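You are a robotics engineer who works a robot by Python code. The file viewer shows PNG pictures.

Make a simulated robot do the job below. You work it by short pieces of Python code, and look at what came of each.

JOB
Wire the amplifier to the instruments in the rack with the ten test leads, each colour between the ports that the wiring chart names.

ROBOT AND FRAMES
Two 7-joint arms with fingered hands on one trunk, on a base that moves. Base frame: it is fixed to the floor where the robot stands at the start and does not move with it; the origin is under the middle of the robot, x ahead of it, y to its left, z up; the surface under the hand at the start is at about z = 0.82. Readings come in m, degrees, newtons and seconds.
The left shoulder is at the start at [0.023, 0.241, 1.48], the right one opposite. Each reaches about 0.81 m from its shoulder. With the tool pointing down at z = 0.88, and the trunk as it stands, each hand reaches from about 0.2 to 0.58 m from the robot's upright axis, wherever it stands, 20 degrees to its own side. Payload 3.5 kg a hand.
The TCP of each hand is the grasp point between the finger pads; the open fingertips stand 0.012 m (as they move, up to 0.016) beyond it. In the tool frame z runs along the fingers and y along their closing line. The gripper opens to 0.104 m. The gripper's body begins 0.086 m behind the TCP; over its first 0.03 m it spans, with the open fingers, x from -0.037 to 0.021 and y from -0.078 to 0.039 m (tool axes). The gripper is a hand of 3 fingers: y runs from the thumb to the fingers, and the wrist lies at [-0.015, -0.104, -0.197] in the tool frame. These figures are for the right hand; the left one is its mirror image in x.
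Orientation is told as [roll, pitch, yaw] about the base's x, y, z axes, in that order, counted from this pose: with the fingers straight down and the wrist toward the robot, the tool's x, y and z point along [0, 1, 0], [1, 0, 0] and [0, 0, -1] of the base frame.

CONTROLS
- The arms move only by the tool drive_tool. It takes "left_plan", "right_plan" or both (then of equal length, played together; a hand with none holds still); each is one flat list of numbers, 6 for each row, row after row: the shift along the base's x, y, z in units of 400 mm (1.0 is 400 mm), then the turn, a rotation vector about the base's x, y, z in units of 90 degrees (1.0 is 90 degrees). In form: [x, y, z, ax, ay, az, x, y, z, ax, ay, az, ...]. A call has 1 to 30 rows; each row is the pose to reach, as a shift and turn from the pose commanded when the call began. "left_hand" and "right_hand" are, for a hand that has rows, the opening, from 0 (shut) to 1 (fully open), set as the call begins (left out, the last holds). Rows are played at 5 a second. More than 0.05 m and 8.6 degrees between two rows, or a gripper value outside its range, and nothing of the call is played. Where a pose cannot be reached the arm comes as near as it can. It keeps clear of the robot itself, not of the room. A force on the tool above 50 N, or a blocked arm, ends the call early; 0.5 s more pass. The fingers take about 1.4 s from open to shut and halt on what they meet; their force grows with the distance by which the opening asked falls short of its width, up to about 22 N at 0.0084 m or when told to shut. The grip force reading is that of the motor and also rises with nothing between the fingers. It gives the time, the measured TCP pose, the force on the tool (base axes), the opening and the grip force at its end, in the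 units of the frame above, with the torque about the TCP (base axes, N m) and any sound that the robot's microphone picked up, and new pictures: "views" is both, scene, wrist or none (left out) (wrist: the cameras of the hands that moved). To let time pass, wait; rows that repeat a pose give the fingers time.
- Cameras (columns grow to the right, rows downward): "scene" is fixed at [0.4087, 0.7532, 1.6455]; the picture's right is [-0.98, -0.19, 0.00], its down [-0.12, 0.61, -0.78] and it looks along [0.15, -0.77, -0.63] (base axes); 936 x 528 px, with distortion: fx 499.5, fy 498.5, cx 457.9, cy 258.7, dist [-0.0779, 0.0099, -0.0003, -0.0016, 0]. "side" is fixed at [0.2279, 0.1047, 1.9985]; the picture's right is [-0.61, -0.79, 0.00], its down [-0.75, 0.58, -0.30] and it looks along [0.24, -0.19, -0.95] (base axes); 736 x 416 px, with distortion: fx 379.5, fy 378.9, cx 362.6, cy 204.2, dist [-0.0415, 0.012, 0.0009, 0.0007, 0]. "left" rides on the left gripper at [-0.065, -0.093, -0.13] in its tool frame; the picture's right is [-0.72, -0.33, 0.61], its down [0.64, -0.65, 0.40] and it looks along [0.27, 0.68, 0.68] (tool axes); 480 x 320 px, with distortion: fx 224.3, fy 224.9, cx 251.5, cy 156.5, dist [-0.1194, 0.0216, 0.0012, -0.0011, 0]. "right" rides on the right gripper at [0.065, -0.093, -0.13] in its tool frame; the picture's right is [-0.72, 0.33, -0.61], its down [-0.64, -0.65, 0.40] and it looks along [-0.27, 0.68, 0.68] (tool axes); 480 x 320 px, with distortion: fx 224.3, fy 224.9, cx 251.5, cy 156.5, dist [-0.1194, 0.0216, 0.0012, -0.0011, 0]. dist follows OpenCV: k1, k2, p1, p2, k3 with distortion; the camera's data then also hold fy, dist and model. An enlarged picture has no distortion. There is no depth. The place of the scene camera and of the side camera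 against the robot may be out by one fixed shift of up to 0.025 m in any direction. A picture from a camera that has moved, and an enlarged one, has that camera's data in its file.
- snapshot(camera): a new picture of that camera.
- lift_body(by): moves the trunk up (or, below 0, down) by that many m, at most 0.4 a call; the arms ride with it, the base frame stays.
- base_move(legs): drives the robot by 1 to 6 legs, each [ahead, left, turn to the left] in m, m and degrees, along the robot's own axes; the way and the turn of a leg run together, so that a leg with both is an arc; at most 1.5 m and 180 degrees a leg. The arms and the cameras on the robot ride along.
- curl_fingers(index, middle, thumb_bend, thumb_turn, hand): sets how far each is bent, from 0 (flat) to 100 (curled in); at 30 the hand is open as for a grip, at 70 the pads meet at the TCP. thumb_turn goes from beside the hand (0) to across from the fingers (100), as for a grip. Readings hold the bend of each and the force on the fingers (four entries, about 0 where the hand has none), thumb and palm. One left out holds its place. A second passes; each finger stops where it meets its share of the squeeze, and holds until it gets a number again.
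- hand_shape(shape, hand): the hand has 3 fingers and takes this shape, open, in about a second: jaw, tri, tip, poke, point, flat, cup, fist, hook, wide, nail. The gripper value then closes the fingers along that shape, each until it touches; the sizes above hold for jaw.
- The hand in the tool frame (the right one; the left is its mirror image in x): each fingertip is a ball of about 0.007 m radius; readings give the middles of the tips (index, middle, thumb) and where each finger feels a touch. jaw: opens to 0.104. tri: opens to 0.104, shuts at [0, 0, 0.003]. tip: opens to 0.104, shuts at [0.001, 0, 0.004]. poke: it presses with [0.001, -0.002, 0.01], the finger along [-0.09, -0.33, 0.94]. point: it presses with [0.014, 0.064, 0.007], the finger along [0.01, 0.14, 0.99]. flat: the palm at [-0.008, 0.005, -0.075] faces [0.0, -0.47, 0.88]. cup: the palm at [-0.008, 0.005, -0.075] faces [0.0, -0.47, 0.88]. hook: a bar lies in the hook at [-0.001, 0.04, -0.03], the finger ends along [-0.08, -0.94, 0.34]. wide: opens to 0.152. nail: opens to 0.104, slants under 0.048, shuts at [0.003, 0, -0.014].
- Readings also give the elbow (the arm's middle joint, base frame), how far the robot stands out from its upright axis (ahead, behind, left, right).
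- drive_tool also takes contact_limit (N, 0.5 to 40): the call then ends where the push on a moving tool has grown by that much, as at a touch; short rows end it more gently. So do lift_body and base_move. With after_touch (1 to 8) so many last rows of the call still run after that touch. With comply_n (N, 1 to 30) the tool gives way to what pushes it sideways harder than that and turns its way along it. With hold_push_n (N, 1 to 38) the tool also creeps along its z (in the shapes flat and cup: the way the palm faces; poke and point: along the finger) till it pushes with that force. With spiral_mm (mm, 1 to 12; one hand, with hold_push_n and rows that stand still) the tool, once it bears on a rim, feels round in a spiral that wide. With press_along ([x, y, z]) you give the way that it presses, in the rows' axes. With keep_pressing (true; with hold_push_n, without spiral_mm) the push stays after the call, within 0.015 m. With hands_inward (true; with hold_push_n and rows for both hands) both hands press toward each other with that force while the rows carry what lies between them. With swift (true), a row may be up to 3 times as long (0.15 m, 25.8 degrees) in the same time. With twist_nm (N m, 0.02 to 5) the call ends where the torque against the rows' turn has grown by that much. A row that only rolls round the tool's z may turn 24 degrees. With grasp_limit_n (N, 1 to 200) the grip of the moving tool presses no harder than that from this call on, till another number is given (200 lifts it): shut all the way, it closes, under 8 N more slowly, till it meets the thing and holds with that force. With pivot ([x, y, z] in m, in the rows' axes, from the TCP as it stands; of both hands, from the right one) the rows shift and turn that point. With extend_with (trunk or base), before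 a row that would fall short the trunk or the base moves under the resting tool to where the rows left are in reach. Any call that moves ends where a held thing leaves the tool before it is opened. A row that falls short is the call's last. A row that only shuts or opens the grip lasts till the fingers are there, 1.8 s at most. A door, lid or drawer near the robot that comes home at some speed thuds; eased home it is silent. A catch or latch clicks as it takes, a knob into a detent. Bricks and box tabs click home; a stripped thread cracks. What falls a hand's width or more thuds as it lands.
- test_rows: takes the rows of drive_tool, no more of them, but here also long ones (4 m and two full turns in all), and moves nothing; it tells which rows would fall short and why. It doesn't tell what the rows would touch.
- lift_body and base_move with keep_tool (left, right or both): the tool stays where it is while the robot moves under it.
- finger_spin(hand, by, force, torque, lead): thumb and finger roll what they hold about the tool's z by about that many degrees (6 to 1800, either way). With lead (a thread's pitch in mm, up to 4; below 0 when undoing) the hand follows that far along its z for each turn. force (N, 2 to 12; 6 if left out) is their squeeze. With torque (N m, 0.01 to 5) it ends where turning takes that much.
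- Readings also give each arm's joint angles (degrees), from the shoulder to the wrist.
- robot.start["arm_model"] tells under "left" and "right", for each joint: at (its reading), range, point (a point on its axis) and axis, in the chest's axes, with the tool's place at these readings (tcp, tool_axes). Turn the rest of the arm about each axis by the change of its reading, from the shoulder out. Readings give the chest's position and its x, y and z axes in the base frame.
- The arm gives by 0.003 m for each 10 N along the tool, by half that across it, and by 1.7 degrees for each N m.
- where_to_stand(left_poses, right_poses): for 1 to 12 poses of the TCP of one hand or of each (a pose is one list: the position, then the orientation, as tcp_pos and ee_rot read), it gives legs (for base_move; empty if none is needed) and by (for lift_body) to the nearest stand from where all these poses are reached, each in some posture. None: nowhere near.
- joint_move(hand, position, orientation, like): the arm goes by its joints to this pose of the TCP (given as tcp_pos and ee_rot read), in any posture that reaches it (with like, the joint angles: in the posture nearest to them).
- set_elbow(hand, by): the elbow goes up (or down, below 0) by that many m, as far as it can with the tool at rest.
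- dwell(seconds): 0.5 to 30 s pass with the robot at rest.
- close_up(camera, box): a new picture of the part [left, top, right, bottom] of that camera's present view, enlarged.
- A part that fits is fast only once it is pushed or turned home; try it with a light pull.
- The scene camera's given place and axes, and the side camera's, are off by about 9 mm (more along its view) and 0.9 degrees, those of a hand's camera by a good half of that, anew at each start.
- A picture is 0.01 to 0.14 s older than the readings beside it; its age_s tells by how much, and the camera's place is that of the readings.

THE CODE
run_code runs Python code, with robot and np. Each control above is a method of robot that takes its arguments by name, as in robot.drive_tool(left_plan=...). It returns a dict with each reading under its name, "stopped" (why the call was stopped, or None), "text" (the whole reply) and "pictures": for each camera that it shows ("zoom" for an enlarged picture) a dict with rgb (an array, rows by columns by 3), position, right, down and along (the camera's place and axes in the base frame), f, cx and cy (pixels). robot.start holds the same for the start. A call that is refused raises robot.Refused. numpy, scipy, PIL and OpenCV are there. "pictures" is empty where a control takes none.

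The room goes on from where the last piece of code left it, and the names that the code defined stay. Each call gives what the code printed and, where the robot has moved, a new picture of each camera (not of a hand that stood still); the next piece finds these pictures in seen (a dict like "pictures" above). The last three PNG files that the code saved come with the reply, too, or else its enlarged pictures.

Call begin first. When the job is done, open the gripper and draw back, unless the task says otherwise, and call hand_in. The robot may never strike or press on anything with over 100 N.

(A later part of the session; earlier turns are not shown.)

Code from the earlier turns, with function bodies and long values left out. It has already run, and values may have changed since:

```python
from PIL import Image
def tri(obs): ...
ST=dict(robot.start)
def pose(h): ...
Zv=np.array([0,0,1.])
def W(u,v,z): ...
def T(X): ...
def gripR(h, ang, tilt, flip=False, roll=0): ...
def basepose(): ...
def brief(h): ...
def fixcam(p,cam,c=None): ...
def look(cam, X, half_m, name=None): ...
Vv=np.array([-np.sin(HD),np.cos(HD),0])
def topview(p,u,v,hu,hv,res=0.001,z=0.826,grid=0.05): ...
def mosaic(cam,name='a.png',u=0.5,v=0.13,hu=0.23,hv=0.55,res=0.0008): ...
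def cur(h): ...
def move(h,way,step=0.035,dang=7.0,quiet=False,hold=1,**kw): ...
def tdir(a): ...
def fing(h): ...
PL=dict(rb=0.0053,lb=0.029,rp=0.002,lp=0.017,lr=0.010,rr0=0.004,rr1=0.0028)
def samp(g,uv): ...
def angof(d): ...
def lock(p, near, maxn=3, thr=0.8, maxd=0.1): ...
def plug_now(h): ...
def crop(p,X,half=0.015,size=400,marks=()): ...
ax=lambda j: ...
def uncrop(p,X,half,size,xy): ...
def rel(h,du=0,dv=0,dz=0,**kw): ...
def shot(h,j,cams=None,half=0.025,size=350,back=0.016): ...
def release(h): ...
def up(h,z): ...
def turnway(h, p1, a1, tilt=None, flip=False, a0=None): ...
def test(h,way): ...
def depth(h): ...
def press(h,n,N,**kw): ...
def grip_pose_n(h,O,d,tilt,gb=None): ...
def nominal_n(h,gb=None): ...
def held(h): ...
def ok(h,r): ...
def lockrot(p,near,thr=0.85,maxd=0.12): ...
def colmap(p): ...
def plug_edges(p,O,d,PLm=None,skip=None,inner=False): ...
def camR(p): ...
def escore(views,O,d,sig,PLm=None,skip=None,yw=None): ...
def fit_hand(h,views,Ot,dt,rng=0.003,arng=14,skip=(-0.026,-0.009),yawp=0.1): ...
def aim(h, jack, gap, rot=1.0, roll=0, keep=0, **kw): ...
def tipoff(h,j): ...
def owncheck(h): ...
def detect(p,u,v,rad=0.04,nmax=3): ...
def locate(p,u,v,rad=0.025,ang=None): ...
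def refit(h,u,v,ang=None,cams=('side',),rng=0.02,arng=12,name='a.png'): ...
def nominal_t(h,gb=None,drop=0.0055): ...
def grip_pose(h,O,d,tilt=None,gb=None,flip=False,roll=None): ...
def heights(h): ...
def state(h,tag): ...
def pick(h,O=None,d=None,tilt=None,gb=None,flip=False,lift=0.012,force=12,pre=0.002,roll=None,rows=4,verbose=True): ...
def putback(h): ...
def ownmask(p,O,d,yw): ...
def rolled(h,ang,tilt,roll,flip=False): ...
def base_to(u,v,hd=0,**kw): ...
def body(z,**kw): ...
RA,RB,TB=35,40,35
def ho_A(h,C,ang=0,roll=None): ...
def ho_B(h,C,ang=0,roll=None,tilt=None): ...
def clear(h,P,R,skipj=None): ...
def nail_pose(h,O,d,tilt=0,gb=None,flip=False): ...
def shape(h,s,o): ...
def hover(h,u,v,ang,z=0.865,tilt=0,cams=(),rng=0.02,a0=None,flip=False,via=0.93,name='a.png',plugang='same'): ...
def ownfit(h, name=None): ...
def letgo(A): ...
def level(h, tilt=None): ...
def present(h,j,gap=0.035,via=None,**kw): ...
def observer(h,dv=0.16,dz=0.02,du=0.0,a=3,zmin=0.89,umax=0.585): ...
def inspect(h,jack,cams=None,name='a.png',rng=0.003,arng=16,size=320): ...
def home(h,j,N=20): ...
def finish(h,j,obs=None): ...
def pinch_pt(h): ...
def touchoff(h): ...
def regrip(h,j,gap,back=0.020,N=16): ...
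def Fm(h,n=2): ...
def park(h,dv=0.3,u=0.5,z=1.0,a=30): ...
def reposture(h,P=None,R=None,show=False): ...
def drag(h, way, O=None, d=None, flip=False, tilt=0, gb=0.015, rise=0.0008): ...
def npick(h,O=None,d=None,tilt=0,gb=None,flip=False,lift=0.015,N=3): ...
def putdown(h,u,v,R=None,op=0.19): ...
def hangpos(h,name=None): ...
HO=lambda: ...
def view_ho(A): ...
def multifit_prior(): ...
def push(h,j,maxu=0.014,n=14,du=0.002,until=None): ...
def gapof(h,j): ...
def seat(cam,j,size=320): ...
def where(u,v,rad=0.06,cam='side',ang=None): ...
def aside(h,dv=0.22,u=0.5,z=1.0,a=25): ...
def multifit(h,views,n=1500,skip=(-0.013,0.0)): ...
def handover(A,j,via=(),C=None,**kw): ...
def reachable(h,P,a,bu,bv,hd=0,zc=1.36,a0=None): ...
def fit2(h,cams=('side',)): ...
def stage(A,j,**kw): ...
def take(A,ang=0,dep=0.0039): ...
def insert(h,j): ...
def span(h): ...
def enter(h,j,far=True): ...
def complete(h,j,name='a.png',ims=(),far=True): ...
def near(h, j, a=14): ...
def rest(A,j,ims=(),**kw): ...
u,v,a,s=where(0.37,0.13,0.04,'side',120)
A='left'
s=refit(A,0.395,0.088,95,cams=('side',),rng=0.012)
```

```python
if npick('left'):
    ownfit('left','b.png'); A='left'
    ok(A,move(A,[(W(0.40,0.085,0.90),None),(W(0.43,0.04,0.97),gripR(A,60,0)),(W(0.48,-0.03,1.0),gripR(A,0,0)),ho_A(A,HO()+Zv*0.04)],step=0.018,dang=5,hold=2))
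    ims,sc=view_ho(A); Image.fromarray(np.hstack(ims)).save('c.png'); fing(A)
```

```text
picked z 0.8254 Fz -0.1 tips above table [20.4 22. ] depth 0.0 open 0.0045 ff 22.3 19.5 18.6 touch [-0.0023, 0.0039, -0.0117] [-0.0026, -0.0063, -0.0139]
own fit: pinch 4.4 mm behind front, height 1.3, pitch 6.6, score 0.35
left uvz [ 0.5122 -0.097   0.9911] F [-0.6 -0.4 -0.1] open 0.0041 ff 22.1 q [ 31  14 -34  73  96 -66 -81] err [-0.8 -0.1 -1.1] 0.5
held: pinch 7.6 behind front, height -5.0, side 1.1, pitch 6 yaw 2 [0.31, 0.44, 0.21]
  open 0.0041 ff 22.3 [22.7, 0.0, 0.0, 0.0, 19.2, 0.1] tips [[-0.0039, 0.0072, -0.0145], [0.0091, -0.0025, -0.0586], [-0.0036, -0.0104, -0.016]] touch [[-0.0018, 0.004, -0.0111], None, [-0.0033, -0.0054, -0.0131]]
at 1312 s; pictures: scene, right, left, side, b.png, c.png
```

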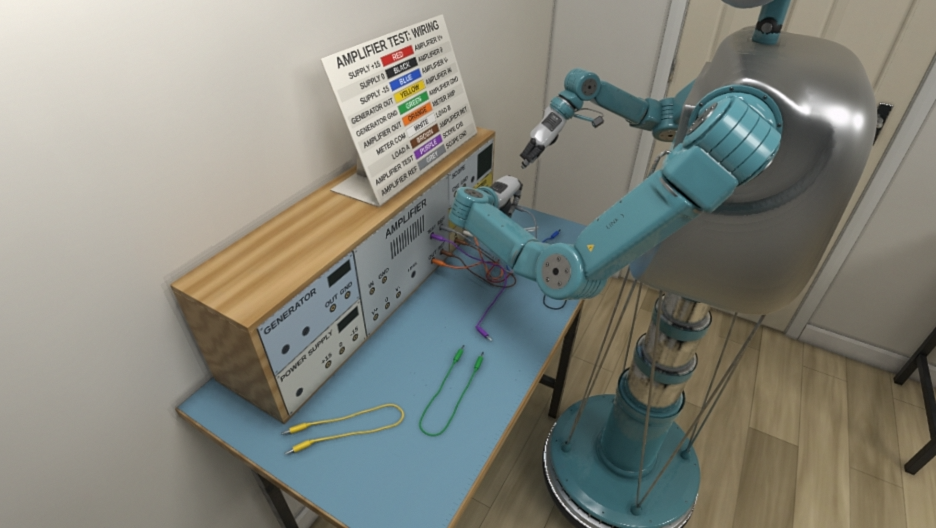

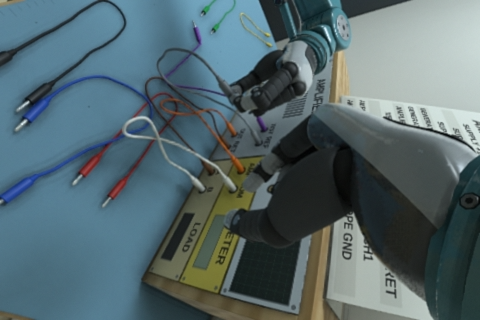

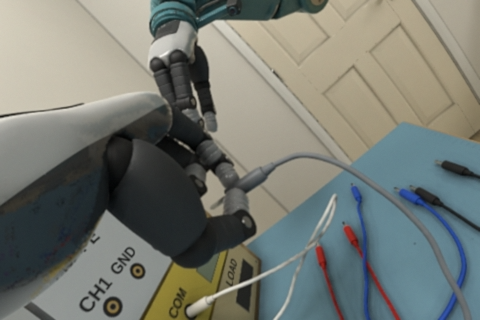

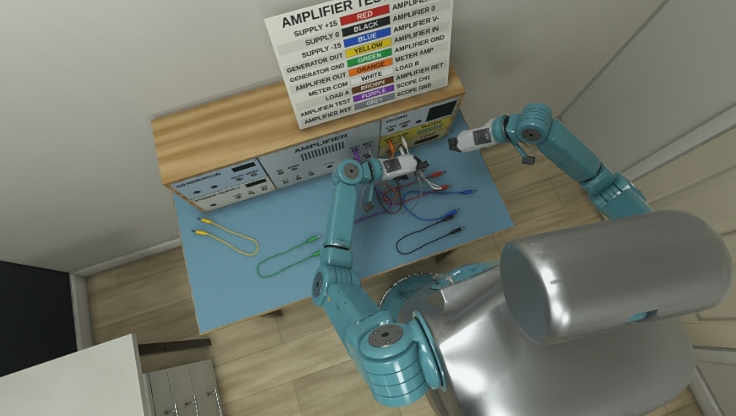

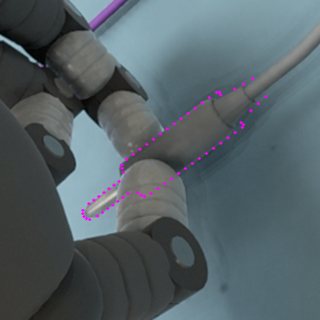

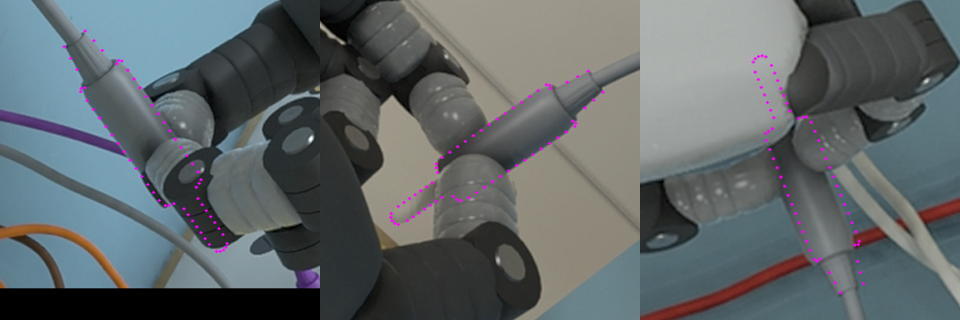

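```python
print(rest('left','SGND',ims)); print(brief('right'))
```

```text
B shut open 0.0079 ff 17.5 touch [0.0025, 0.0075, 0.0033] [0.0021, -0.0046, 0.0026] A holds True
tilt 35 clear at home (19, 'midPIP', 'rack')
fit [np.float64(0.4), np.float64(0.37)] dx [ 1.1 -1.2 -1.2 -0.8  2.6 -0. ] yaw/pitch [-1.5  5.4] tip-port [-32.1  -4.    4. ]
fit [np.float64(0.29), np.float64(0.29)] dx [ 0.2  0.6  0.   0.1  0.2 -0.5] yaw/pitch [-0.   0.4] tip-port [-8.   0.6  0.7]
before port [-2.1 -0.2 -0.3]
entered [ 6.6  0.1 -0.9] F [-1.9  1.   0.9]
  push (u/F/Fz) -31/3/-0 -28/4/0 -27/8/0 until span 0.0094 touch -0.3
heard snap
  push (u/F/Fz) -25/8/1 -24/11/0 -21/8/-0 snap span 0.0119 touch -0.3
gap SGND right 10.8 mm score 0.16
True
right uvz [ 0.5783 -0.1123  1.0603] F [-0.2  0.2  0.1] open 0.02 ff 0.1 q [ 39  18 -41 100  47 -70 -53]
at 1347 s; pictures: scene, right, left, side, a.png, b.png
```

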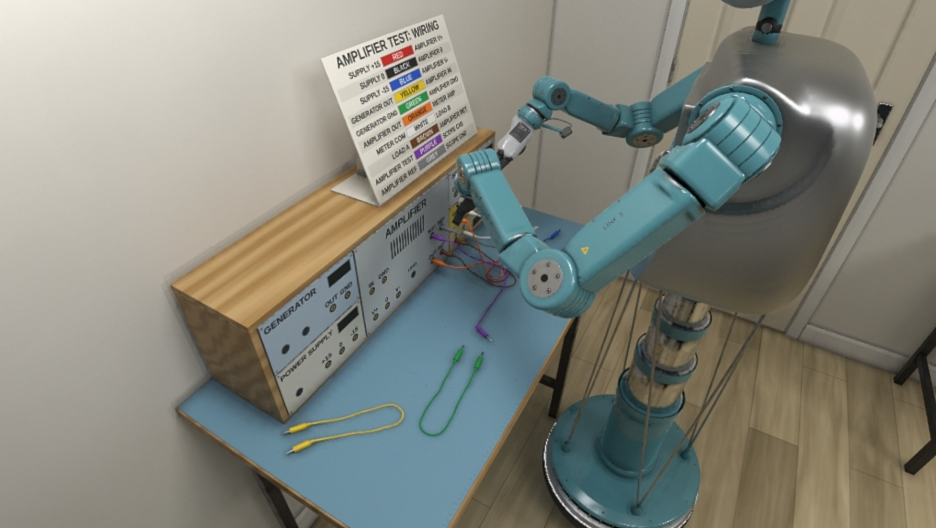

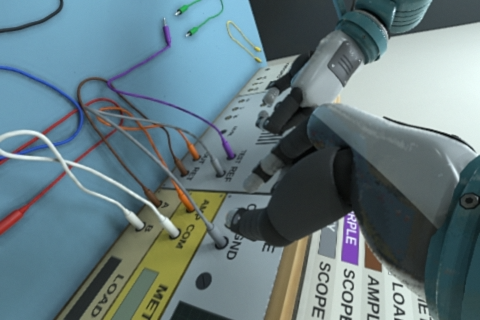

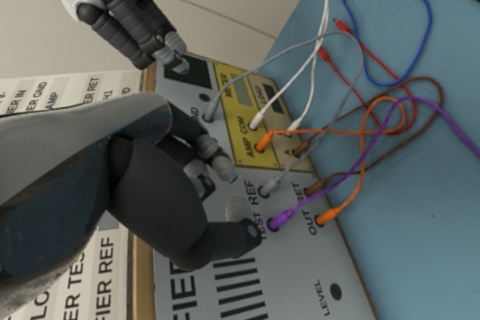

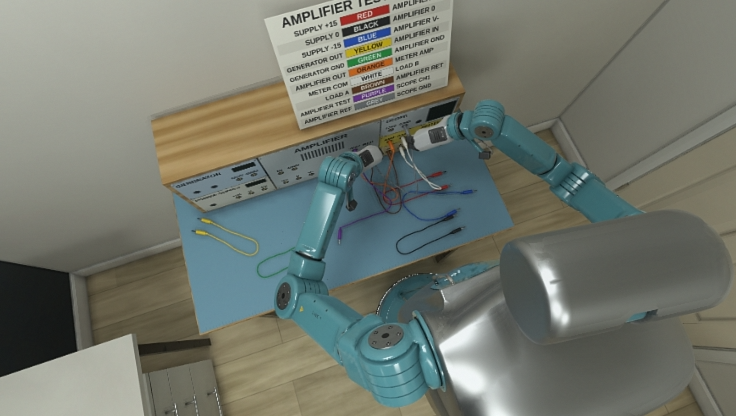

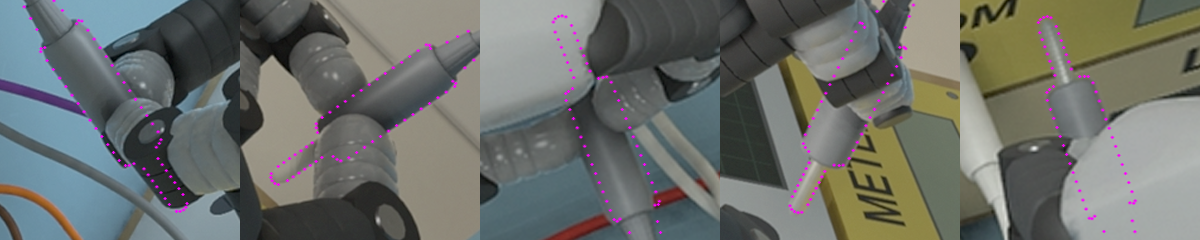

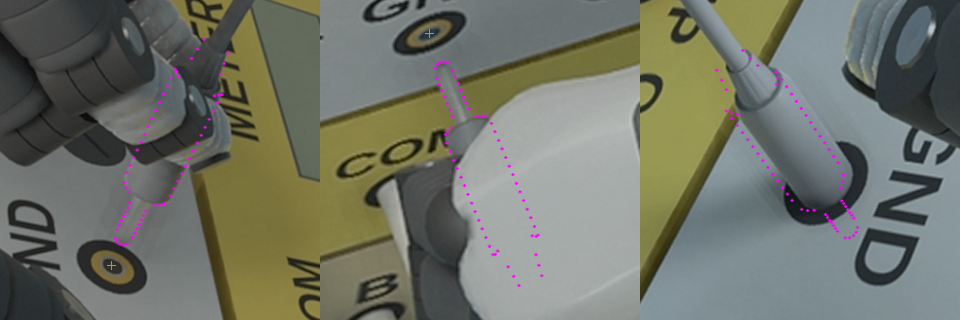

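```python
COL='purple'
aside('right',0.24,0.48,1.08,25); reposture('right')
move('left',[(W(0.50,0.10,1.04),gripR('left',20,10)),(W(0.47,0.19,1.03),gripR('left',50,0))],quiet=True)
shape('left','nail',0.17)
u,v,a,s=where(0.453,0.158,0.04,'right',160)
print(reachable('left',W(u,v,0.815),a,0.076,-0.091))
def hov(h,u,v,a,z=0.885,**kw):
    t=T(tdir(a)); s=hover(h,u-0.005*t[0],v-0.005*t[1],a,z=z,tilt=0,rng=kw.pop('rng',0.014),**kw); return s
s=hov('left',u,v,a,a0=50)
```

```text
reposture [ 16.  45.  -9. 123.  66. -83. -32.] worst (143, 'midPIP', 'rack')
right uvz [ 0.4804 -0.3311  1.0791] F [-0.4 -0.4 -0.2] open 0.02 ff 0.2 q [ 17  46 -10 123  67 -81 -32] None
seen at [0.454 0.16 ] ang 156 score 0.41
(0.0, [0, 3, -19, 87, -34, -84, 88], [0.14, 0.16, 1.06])
left uvz [0.4587 0.1549 0.8821] F [0.9 0.7 1.1] open 0.0181 ff 0.1 q [  3   4 -21 101 -33 -96  81] err [ 0.  -2.8 -2.9] 0.3
plug front [0.4388 0.1713 0.824 ] centre [0.453 0.165] ang 157.0 score 0.44
at 1356 s; pictures: scene, right, left, side, a.png
```

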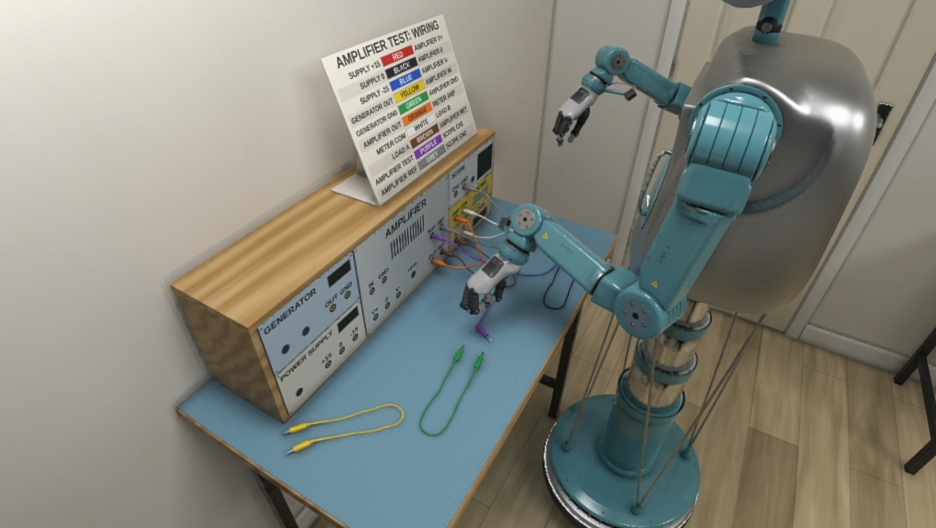

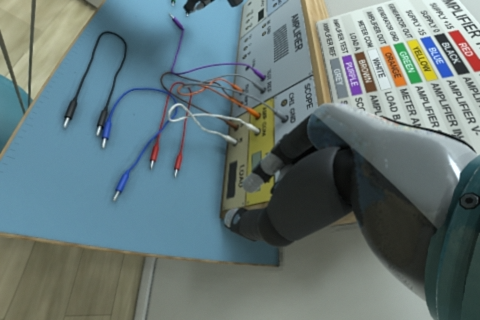

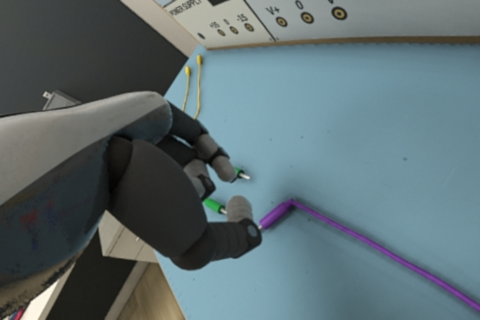

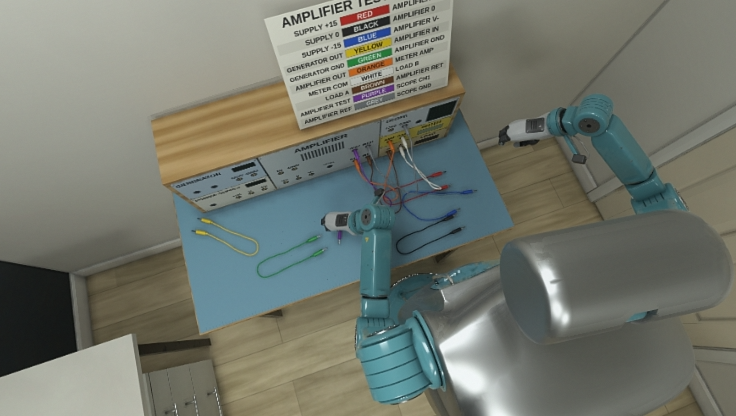

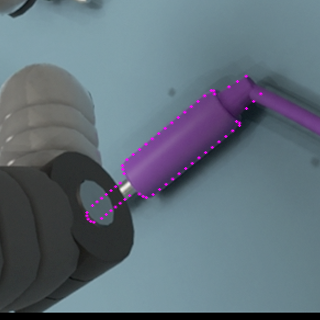

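```python
def hov(h,u,v,a,z=0.885,**kw):
    t=T(tdir(a)); s=hover(h,u+0.005*t[0],v+0.005*t[1],a,z=z,tilt=0,rng=kw.pop('rng',0.014),**kw); return s
if npick('left'):
    ownfit('left','b.png'); A='left'
    ok(A,move(A,[(W(0.45,0.155,0.90),None),(W(0.455,0.12,0.96),gripR(A,100,0)),(W(0.47,0.06,1.0),gripR(A,50,0)),(W(0.49,-0.01,1.02),gripR(A,0,0)),ho_A(A,HO()+Zv*0.055+Vv*0.02)],step=0.018,dang=5,hold=2))
    ims,sc=view_ho(A); Image.fromarray(np.hstack(ims)).save('c.png'); fing(A)
```

```text
picked z 0.8281 Fz 0.1 tips above table [22.6 24.8] depth 0.0 open 0.0045 ff 22.0 19.3 19.2 touch [-0.0027, 0.0047, -0.0138] [-0.0028, -0.0068, -0.0149]
own fit: pinch 6.9 mm behind front, height -1.0, pitch 7.8, score 0.38
left uvz [ 0.5122 -0.0772  1.006 ] F [0.9 0.  0.5] open 0.0047 ff 22.1 q [ 33  20 -38  77 102 -64 -79] err [-0.8 -0.3 -1.2] 0.2
held: pinch 5.5 behind front, height -2.6, side 0.9, pitch 2 yaw 1 [0.28, 0.51, 0.31]
  open 0.0047 ff 21.9 [18.9, 0.0, 0.1, 0.1, 18.3, 0.0] tips [[-0.0035, 0.0065, -0.0138], [0.0086, -0.0025, -0.059], [-0.0048, -0.0113, -0.0148]] touch [[-0.0028, 0.0031, -0.0137], None, [-0.0036, -0.0054, -0.0143]]
at 1380 s; pictures: scene, right, left, side, b.png, c.png
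```

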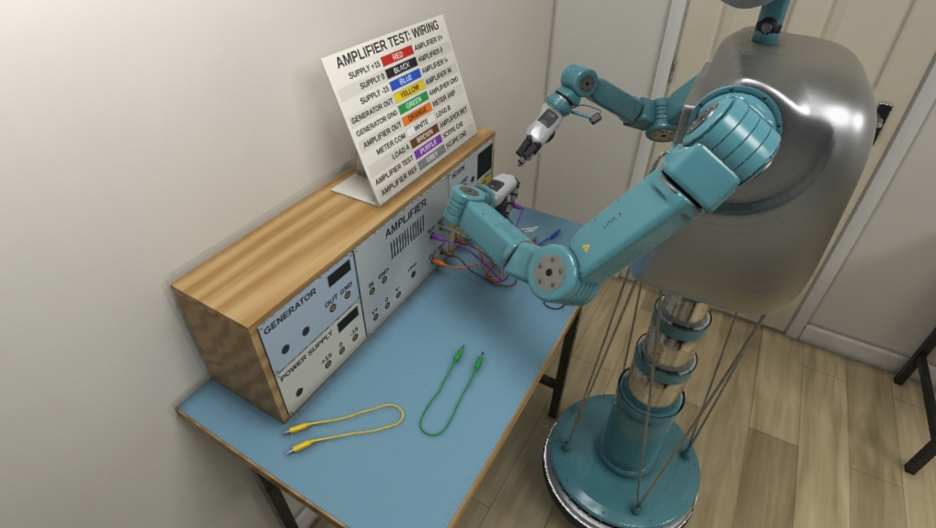

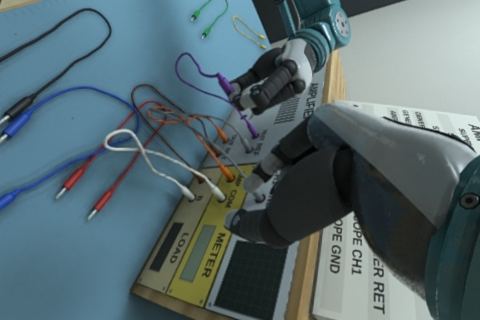

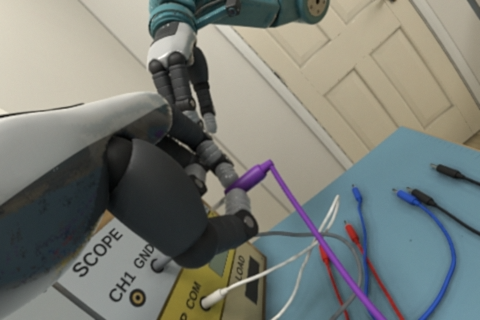

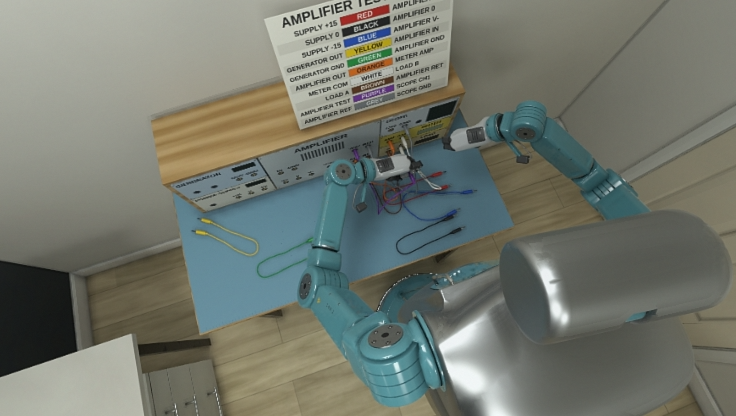

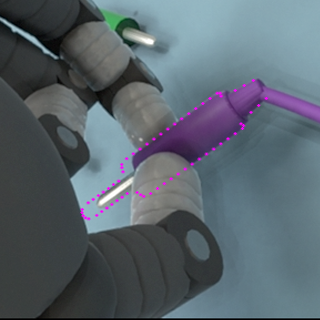

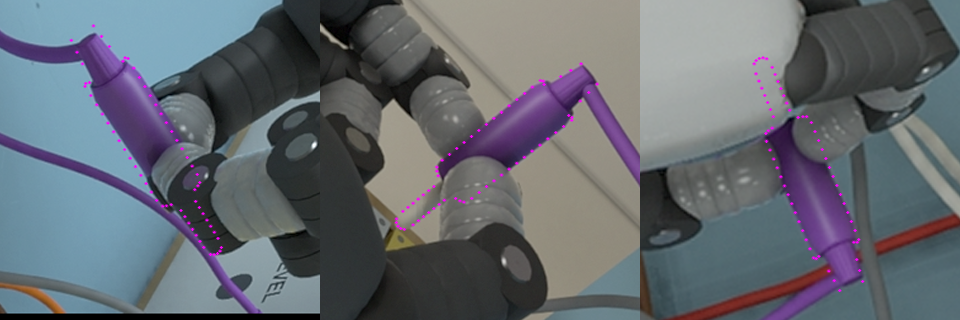

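```python
print(rest('left','CH1',ims)); print(brief('right'))
```

```text
B shut open 0.0033 ff 16.9 touch [0.001, 0.0022, 0.0041] [0.0009, -0.0072, 0.0037] A holds True
tilt 35 clear at home (8, 'thumbIP', 'SGND')
fit [np.float64(0.55), np.float64(0.33)] dx [ 0.3 -2.1 -2.7  0.2  1.6 -0. ] yaw/pitch [0.4 3. ] tip-port [-35.4  -1.7  -1.2]
fit [np.float64(0.44), np.float64(0.2)] dx [ 1.2  0.1  0.7 -0.1 -0.1  0.1] yaw/pitch [-0.1 -0.1] tip-port [-5.8  0.2  0.9]
before port [-2.9 -0.   0.5]
entered [ 8.   0.6 -0.6] F [-0.8  0.6  0. ]
  push (u/F/Fz) -31/3/0 -29/4/0 -27/8/0 until span 0.0094 touch 0.1
heard snap
  push (u/F/Fz) -25/10/1 -23/8/0 snap span 0.0101 touch -0.2
gap CH1 right 1.7 mm score 0.30
True
right uvz [ 0.5729 -0.067   1.0622] F [-0.3  0.5  0.3] open 0.0216 ff 0.0 q [ 41  13 -47  99  39 -68 -45]
at 1412 s; pictures: scene, right, left, side, a.png, b.png
```

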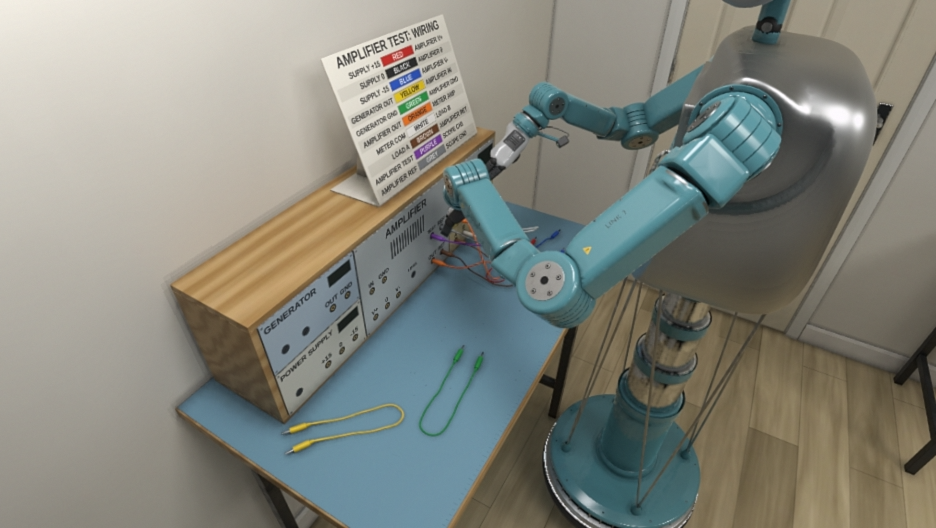

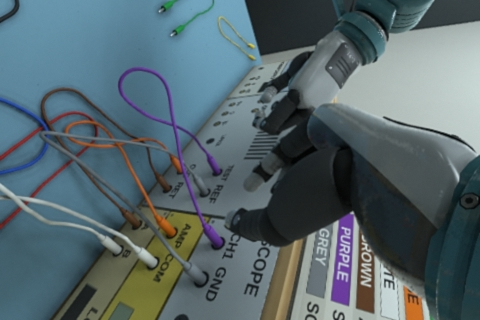

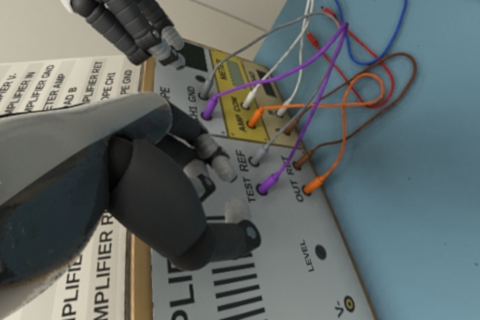

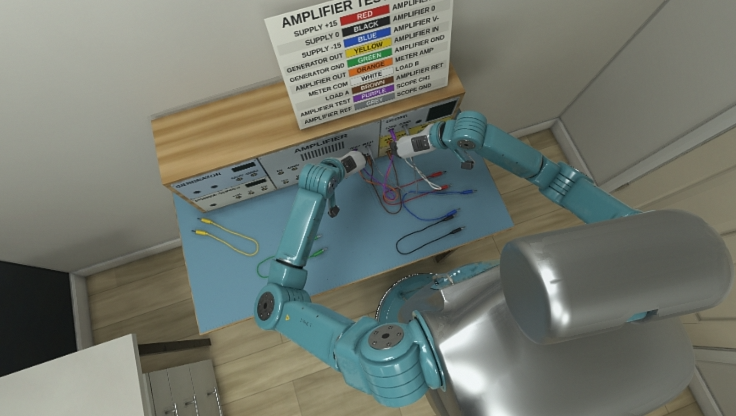

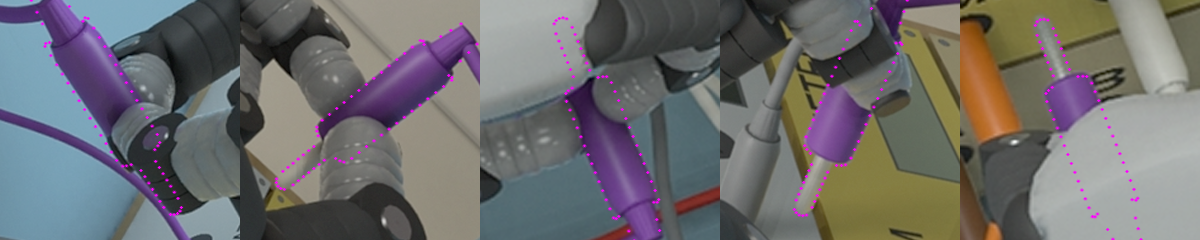

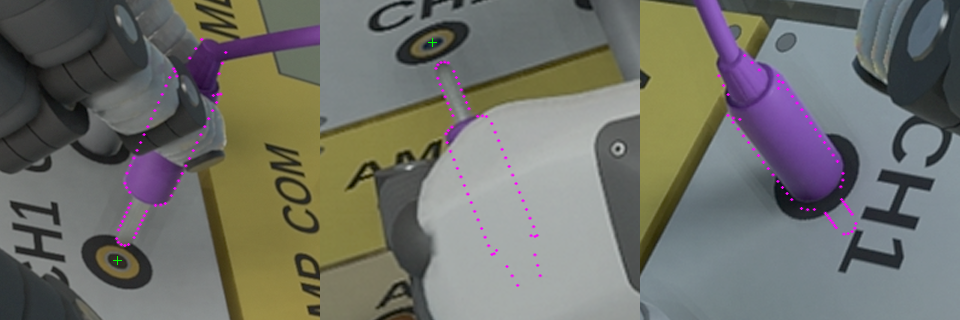

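```python
move('left',[(W(0.50,0.12,1.05),gripR('left',20,10)),(W(0.46,0.19,1.05),gripR('left',40,0))],quiet=True)
move('right',[(W(0.52,-0.2,1.09),gripR('right',-15,15)),(W(0.45,-0.38,1.05),gripR('right',-40,0))],quiet=True); reposture('right')
p=look('side',W(0.48,-0.12,0.826),0.25); Image.fromarray(topview(p,0.48,-0.12,0.19,0.25,0.0005)).save('a.png')
for h,P,a in [('left',W(0.455,-0.275,0.815),-100),('left',W(0.347,-0.19,0.815),-87),('left',W(0.492,-0.2,0.815),-90),('left',W(0.5,0.13,0.815),-90)]:
    for bv in ((-0.2,-0.1) if T(P)[1]<0 else (0.0,0.1,0.2)):
        print(h,T(P),bv,reachable(h,P,a,0.08,bv),clear(h,P,gripR(h,a,0)))
print(RA,RB,TB)
```

```text
reposture [  2.  47.   3. 122.  69. -79. -25.] worst (173, 'midPIP', 'rack')
right uvz [ 0.4497 -0.3789  1.0511] F [-0.4  0.1  0.7] open 0.0216 ff 0.1 q [  2  49   2 122  69 -78 -24] None
left [ 0.455 -0.275  0.815] -0.2 (0.07, [50, -19, -83, 23, 76, -87, -145], [0.32, -0.08, 1.18]) (43, 'thumbbase', 'table')
left [ 0.455 -0.275  0.815] -0.1 (0.134, [49, -19, -87, 31, 80, -83, -134], [0.32, 0.02, 1.18]) (43, 'thumbbase', 'table')
left [ 0.347 -0.19   0.815] -0.2 (0.0, [41, 0, -84, 54, 78, -87, -123], [0.31, 0.01, 1.14]) (43, 'thumbbase', 'table')
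left [ 0.347 -0.19   0.815] -0.1 (0.017, [44, -19, -90, 32, 84, -81, -126], [0.3, 0.02, 1.16]) (43, 'thumbbase', 'table')
left [ 0.492 -0.2    0.815] -0.2 (0.071, [49, -10, -71, 26, 67, -94, -144], [0.34, -0.04, 1.18]) (4, 'wrist', 'rack')
left [ 0.492 -0.2    0.815] -0.1 (0.094, [52, -19, -82, 21, 81, -82, -140], [0.33, 0.02, 1.19]) (4, 'wrist', 'rack')
left [0.5   0.13  0.815] 0.0 (0.034, [50, 0, -70, 26, 69, -95, -156], [0.35, 0.21, 1.18]) (-4, 'wrist', 'rack')
left [0.5   0.13  0.815] 0.1 (0.058, [53, -18, -70, 6, 67, -91, -157], [0.34, 0.22, 1.2]) (-4, 'wrist', 'rack')
left [0.5   0.13  0.815] 0.2 (0.084, [54, -19, -90, 18, 90, -82, -144], [0.34, 0.32, 1.2]) (-4, 'wrist', 'rack')
35 40 35
at 1418 s; pictures: scene, right, left, side, a.png
```

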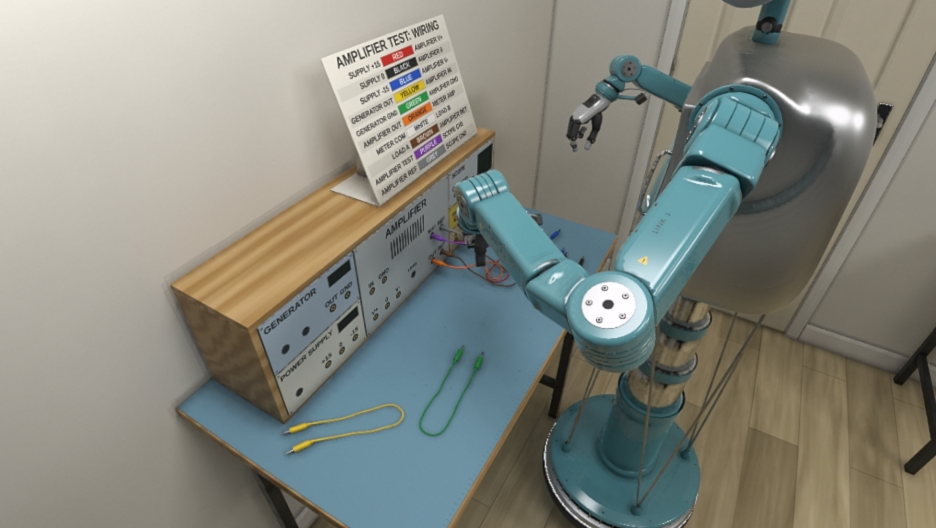

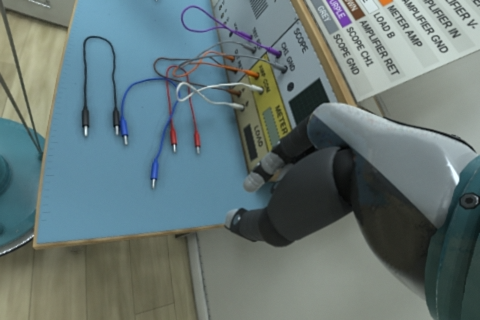

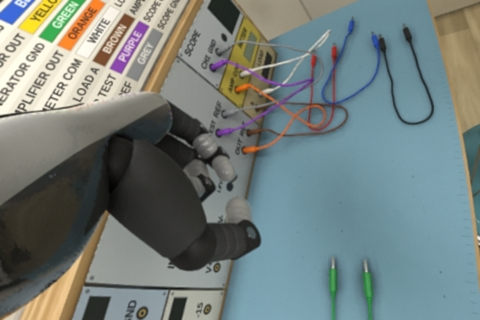

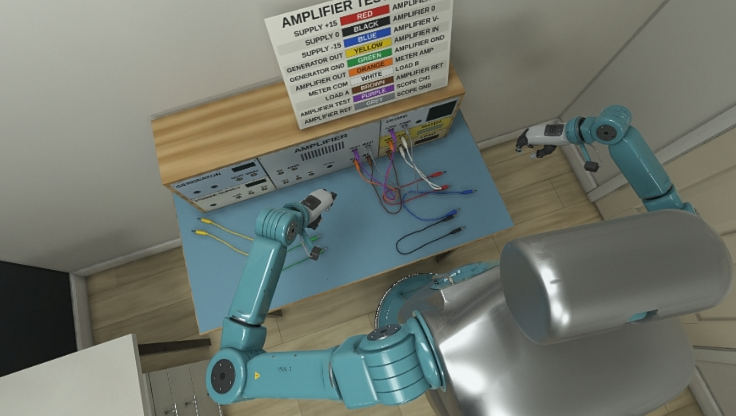

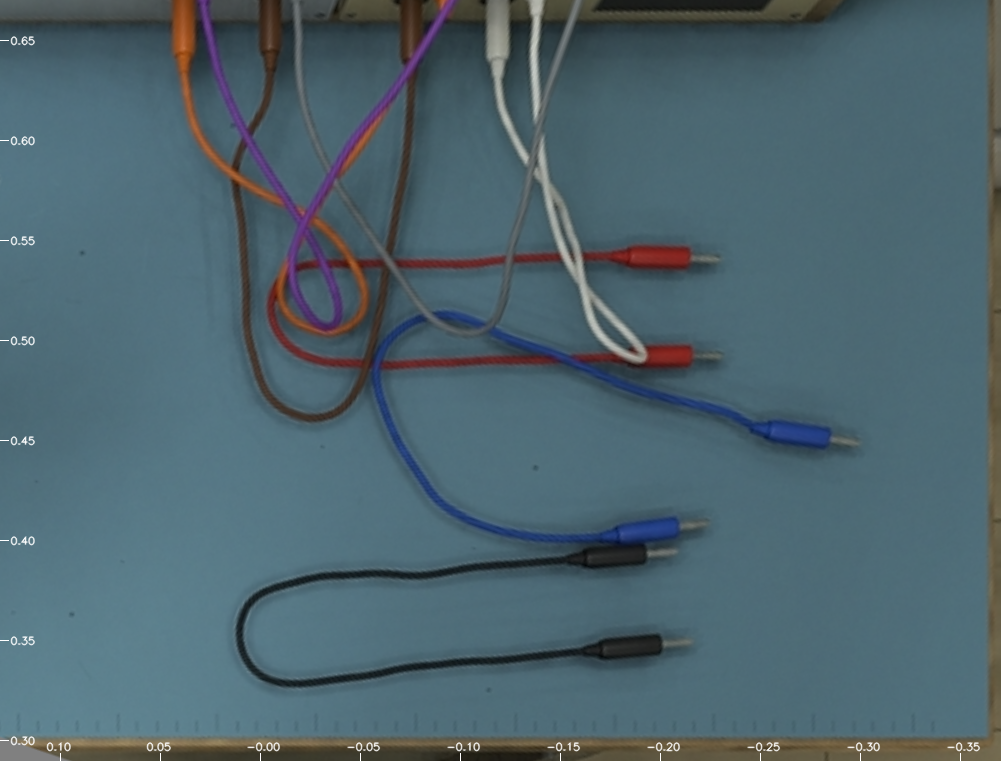

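```python
COL='blue'
shape('right','nail',0.17)
s=hov('right',0.453,-0.27,-100)
```

```text
right uvz [ 0.4541 -0.2763  0.8829] F [ 0.  -0.3  0.1] open 0.0178 ff 0.1 q [ -7  12 -20 113 -13 -69  37] err [ 2.  -1.4 -2.1] 0.4
plug front [ 0.4507 -0.2844  0.824 ] centre [ 0.453 -0.27 ] ang -98.7 score 0.64
at 1424 s; pictures: scene, right, side, a.png
```

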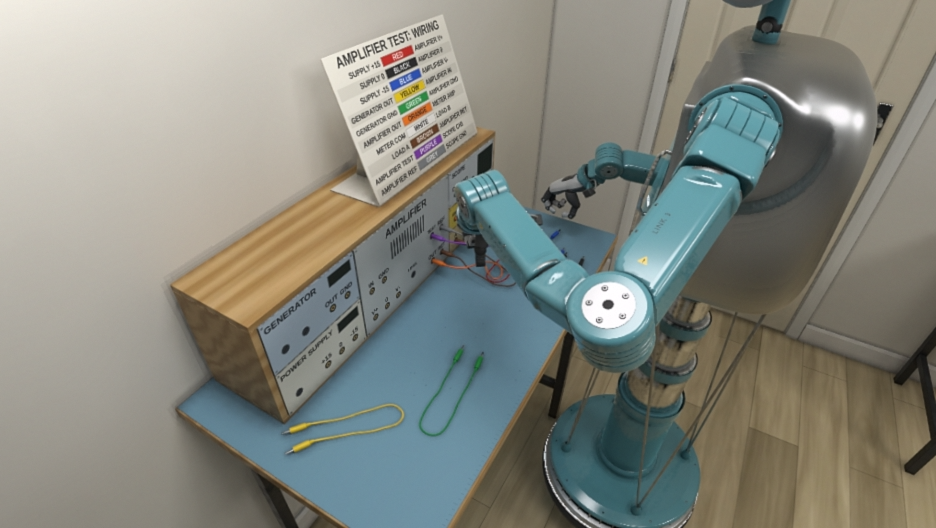

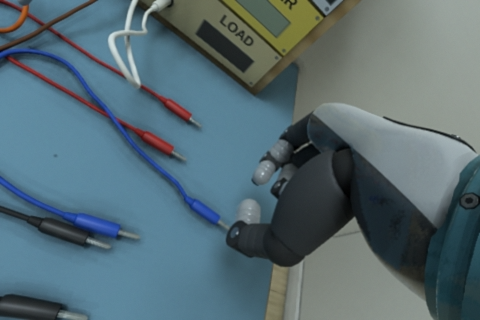

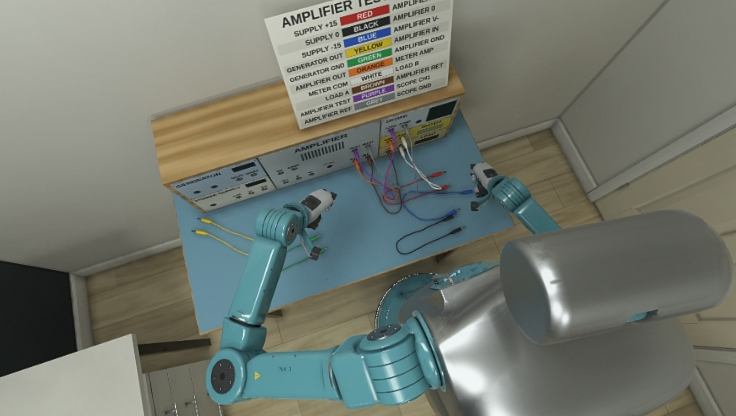

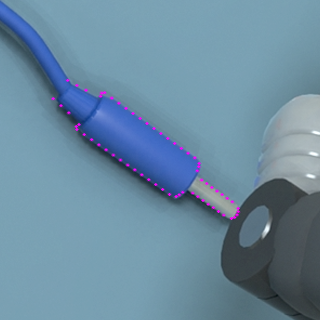

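```python
h='right'
if npick(h):
    ownfit(h,'a.png')
    ok(h,move(h,[(W(0.43,-0.28,0.88),None),(W(0.40,-0.27,0.96),gripR(h,-85,0)),(W(0.40,-0.23,1.07),gripR(h,-60,0))],step=0.016,dang=5))
    body(1.57); fing(h)
    ok(h,move(h,[(W(0.43,-0.16,1.29),gripR(h,0,0))],step=0.012,dang=4,hold=3))
```

```text
picked z 0.8254 Fz 0.7 tips above table [20.3 21.4] depth 0.0 open 0.0046 ff 22.2 18.3 17.4 touch [0.003, 0.0036, -0.013] [0.0033, -0.0067, -0.0144]
own fit: pinch 5.0 mm behind front, height -3.9, pitch 3.6, score 0.48
SHORT 4 at its end (1 is at the shoulder); short by 0.005 m and 1.0 degrees)
right joints allow a turn about the tool's z of: [0.0, -250.0]
trunk travel left (down, up): [-0.455, 0.299]
robot x, y, heading: [0.0411, -0.1115, -18.3]
stands out: [0.43, 0.24, 0.584, 0.433]
chest position: [0.0542, -0.1152, 1.3626]
chest axes: [[0.9466, -0.3201, -0.037], [0.3204, 0.9473, -0.0001], [0.0351, -0.0118, 0.9993]]
right uvz [ 0.4009 -0.2432  1.0356] F [-0.4 -0.   0.2] open 0.0044 ff 21.9 q [  0  26 -22 144  17 -93  18] err [  0.9 -13.2 -34.4] 7.4
chest [ 0.078 -0.091  1.566] None
  open 0.0043 ff 22.5 [19.8, 0.0, 0.0, 0.0, 18.9, 0.1] tips [[0.004, 0.0083, -0.0144], [-0.0072, -0.0023, -0.0591], [0.0029, -0.0116, -0.0159]] touch [[0.0023, 0.0029, -0.012], None, [0.0032, -0.0061, -0.0133]]
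right uvz [ 0.4319 -0.1598  1.291 ] F [0.6 0.  0.4] open 0.0043 ff 21.9 q [ 35  25 -34 115  69 -93 -31] err [1.9 0.2 1. ] 0.4
at 1445 s; pictures: scene, right, left, side, a.png
```

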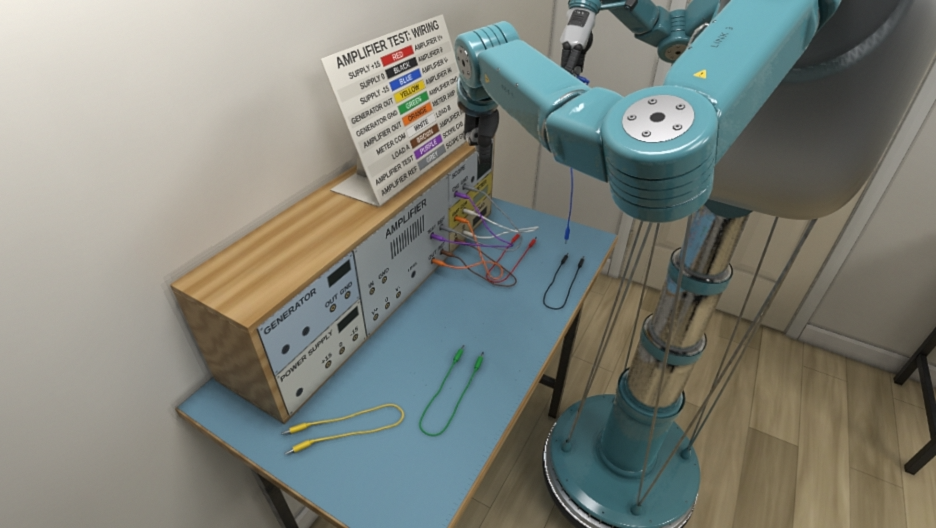

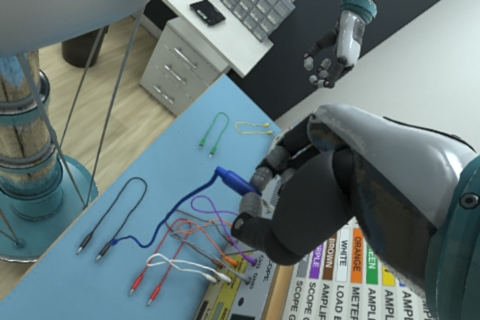

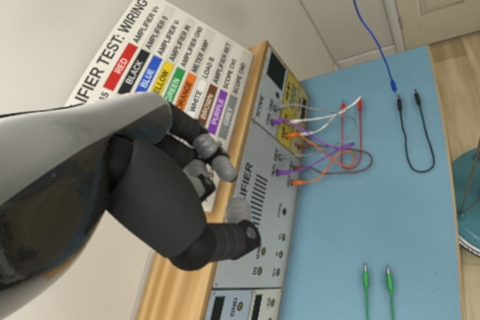

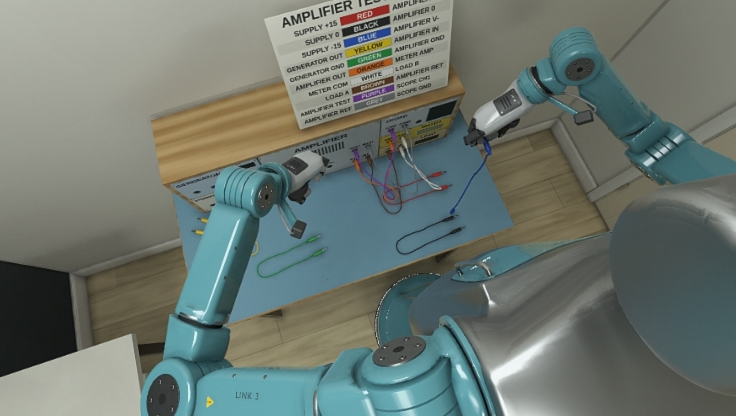

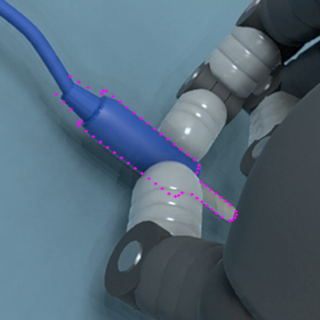

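```python
X=tri([(fixcam(seen['left'],'left'),(396,96)),(fixcam(seen['right'],'right'),(111,244)),(fixcam(seen['scene'],'scene'),(566,243))]); off=T(X[0]-pose('right')[0]); print(T(X[0]),X[1],off)
move('left',[(W(0.44,basepose()[1]+0.21,1.27),gripR('left',55,5))],quiet=True)
base_to(0.082,0.28,0); print(brief('right'),held('right'),ST['stands out'])
```

```text
[ 0.3908 -0.1692  0.8785] [0.004155710791359442, 0.0014231605615754011, 0.00340271561556205] [-0.0411 -0.0094 -0.4125]
base [0.084 0.279 0.535] None
right uvz [0.4415 0.2047 1.2915] F [-0.3  0.1 -0.1] open 0.0043 ff 22.0 q [ 35  25 -34 115  69 -93 -31] True [0.416, 0.24, 0.549, 0.425]
at 1450 s; pictures: scene, right, left, side
```

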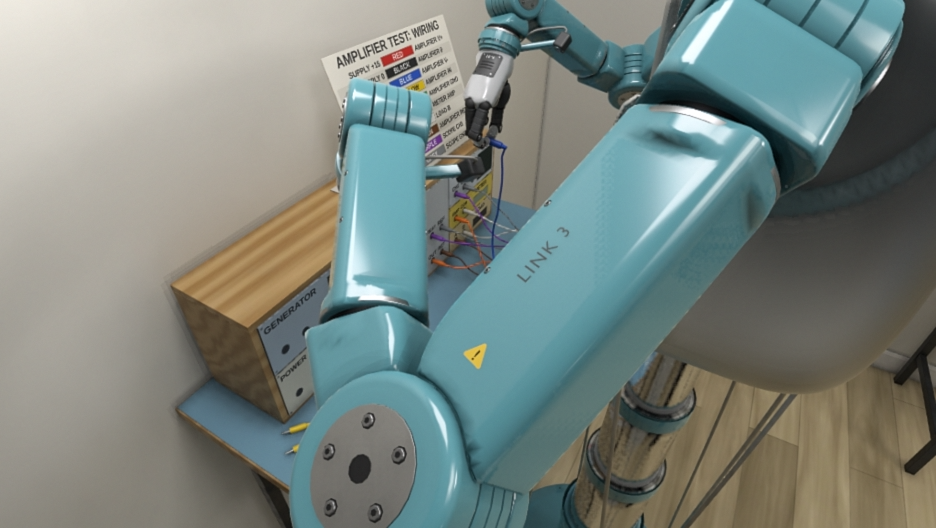

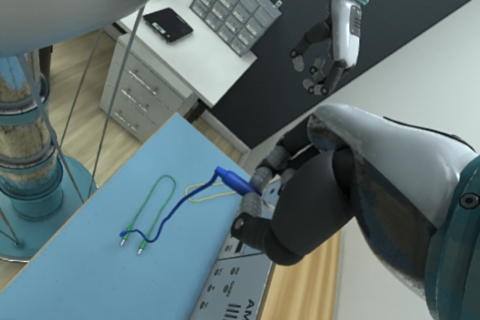

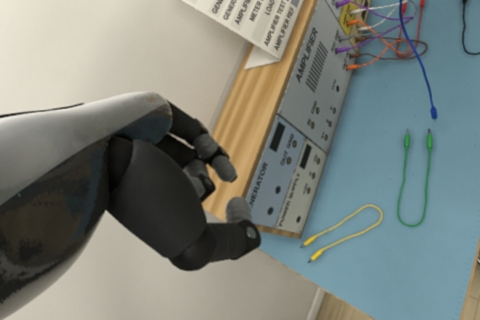

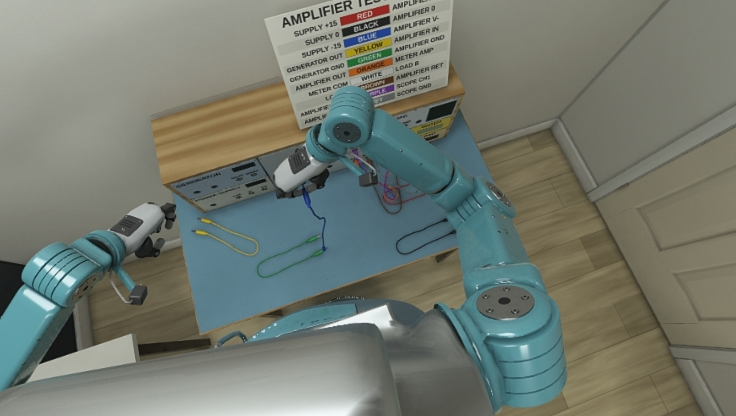

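```python
def lay(h,off,u,v,end):
    zt=0.82-off[2]; U,V=u-off[0],v-off[1]; s=np.sign(end[1]-V)
    way=[(W(U,V,zt+0.045),None)]; print('clear',clear(h,way[0][0],cur(h)[1]),clear(h,W(U,V+s*0.05,zt-0.03),cur(h)[1]))
    ok(h,move(h,way,step=0.012,hold=6,quiet=True))
    ok(h,move(h,[(W(U,V+s*0.005,zt),None),(W(U,V+s*0.05,zt-0.03),None),(W(U-0.005,V+s*0.115,zt-0.06),None),(W(*end),None)],step=0.010,hold=2))
lay('right',off,0.495,0.10,(0.52,0.28,1.10))
body(1.36,keep_tool='right')
base_to(0.082,0.31,0,keep_tool='right'); reposture('left',W(0.46,0.53,1.04),gripR('left',25,10))
A='right'
ok(A,move(A,[ho_A(A,HO())],step=0.015,dang=5,hold=2))
ims,sc=view_ho(A); Image.fromarray(np.hstack(ims)).save('a.png'); fing(A)
```

```text
clear (184, 'midPIP', 'chart') (164, 'idxtip', 'rack')
right uvz [0.5205 0.2827 1.1005] F [ 0.8 -0.  -0.8] open 0.0043 ff 22.0 q [ 35   6 -44  64  59 -68 -61] err [0.5 2.7 0.5] 0.0
chest [0.101 0.277 1.362] None
base [0.086 0.312 0.835] None
reposture [  9.  42. -12. 126.  59. -78. -32.] worst (154, 'midPIP', 'rack')
left uvz [0.4604 0.5301 1.0395] F [-0.5  1.3 -0.1] open 0.0188 ff 0.0 q [  9  42 -12 126  59 -78 -33] None
right uvz [0.513  0.3187 0.9524] F [-0.6 -0.7 -0.3] open 0.0043 ff 21.9 q [ 26  10 -26  69  90 -70 -86] err [-0.   1.2  0.2] 0.2
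held: pinch 5.8 behind front, height -5.3, side -0.6, pitch 9 yaw 2 [0.35, 0.48, 0.31]
  open 0.004 ff 22.3 [18.7, 0.0, 0.0, 0.0, 18.4, 0.1] tips [[0.0056, 0.0077, -0.0145], [-0.0072, -0.0023, -0.0591], [0.0032, -0.0103, -0.0152]] touch [[0.0026, 0.0029, -0.0086], None, [0.0026, -0.0058, -0.0123]]
at 1479 s; pictures: scene, right, left, side, a.png
```

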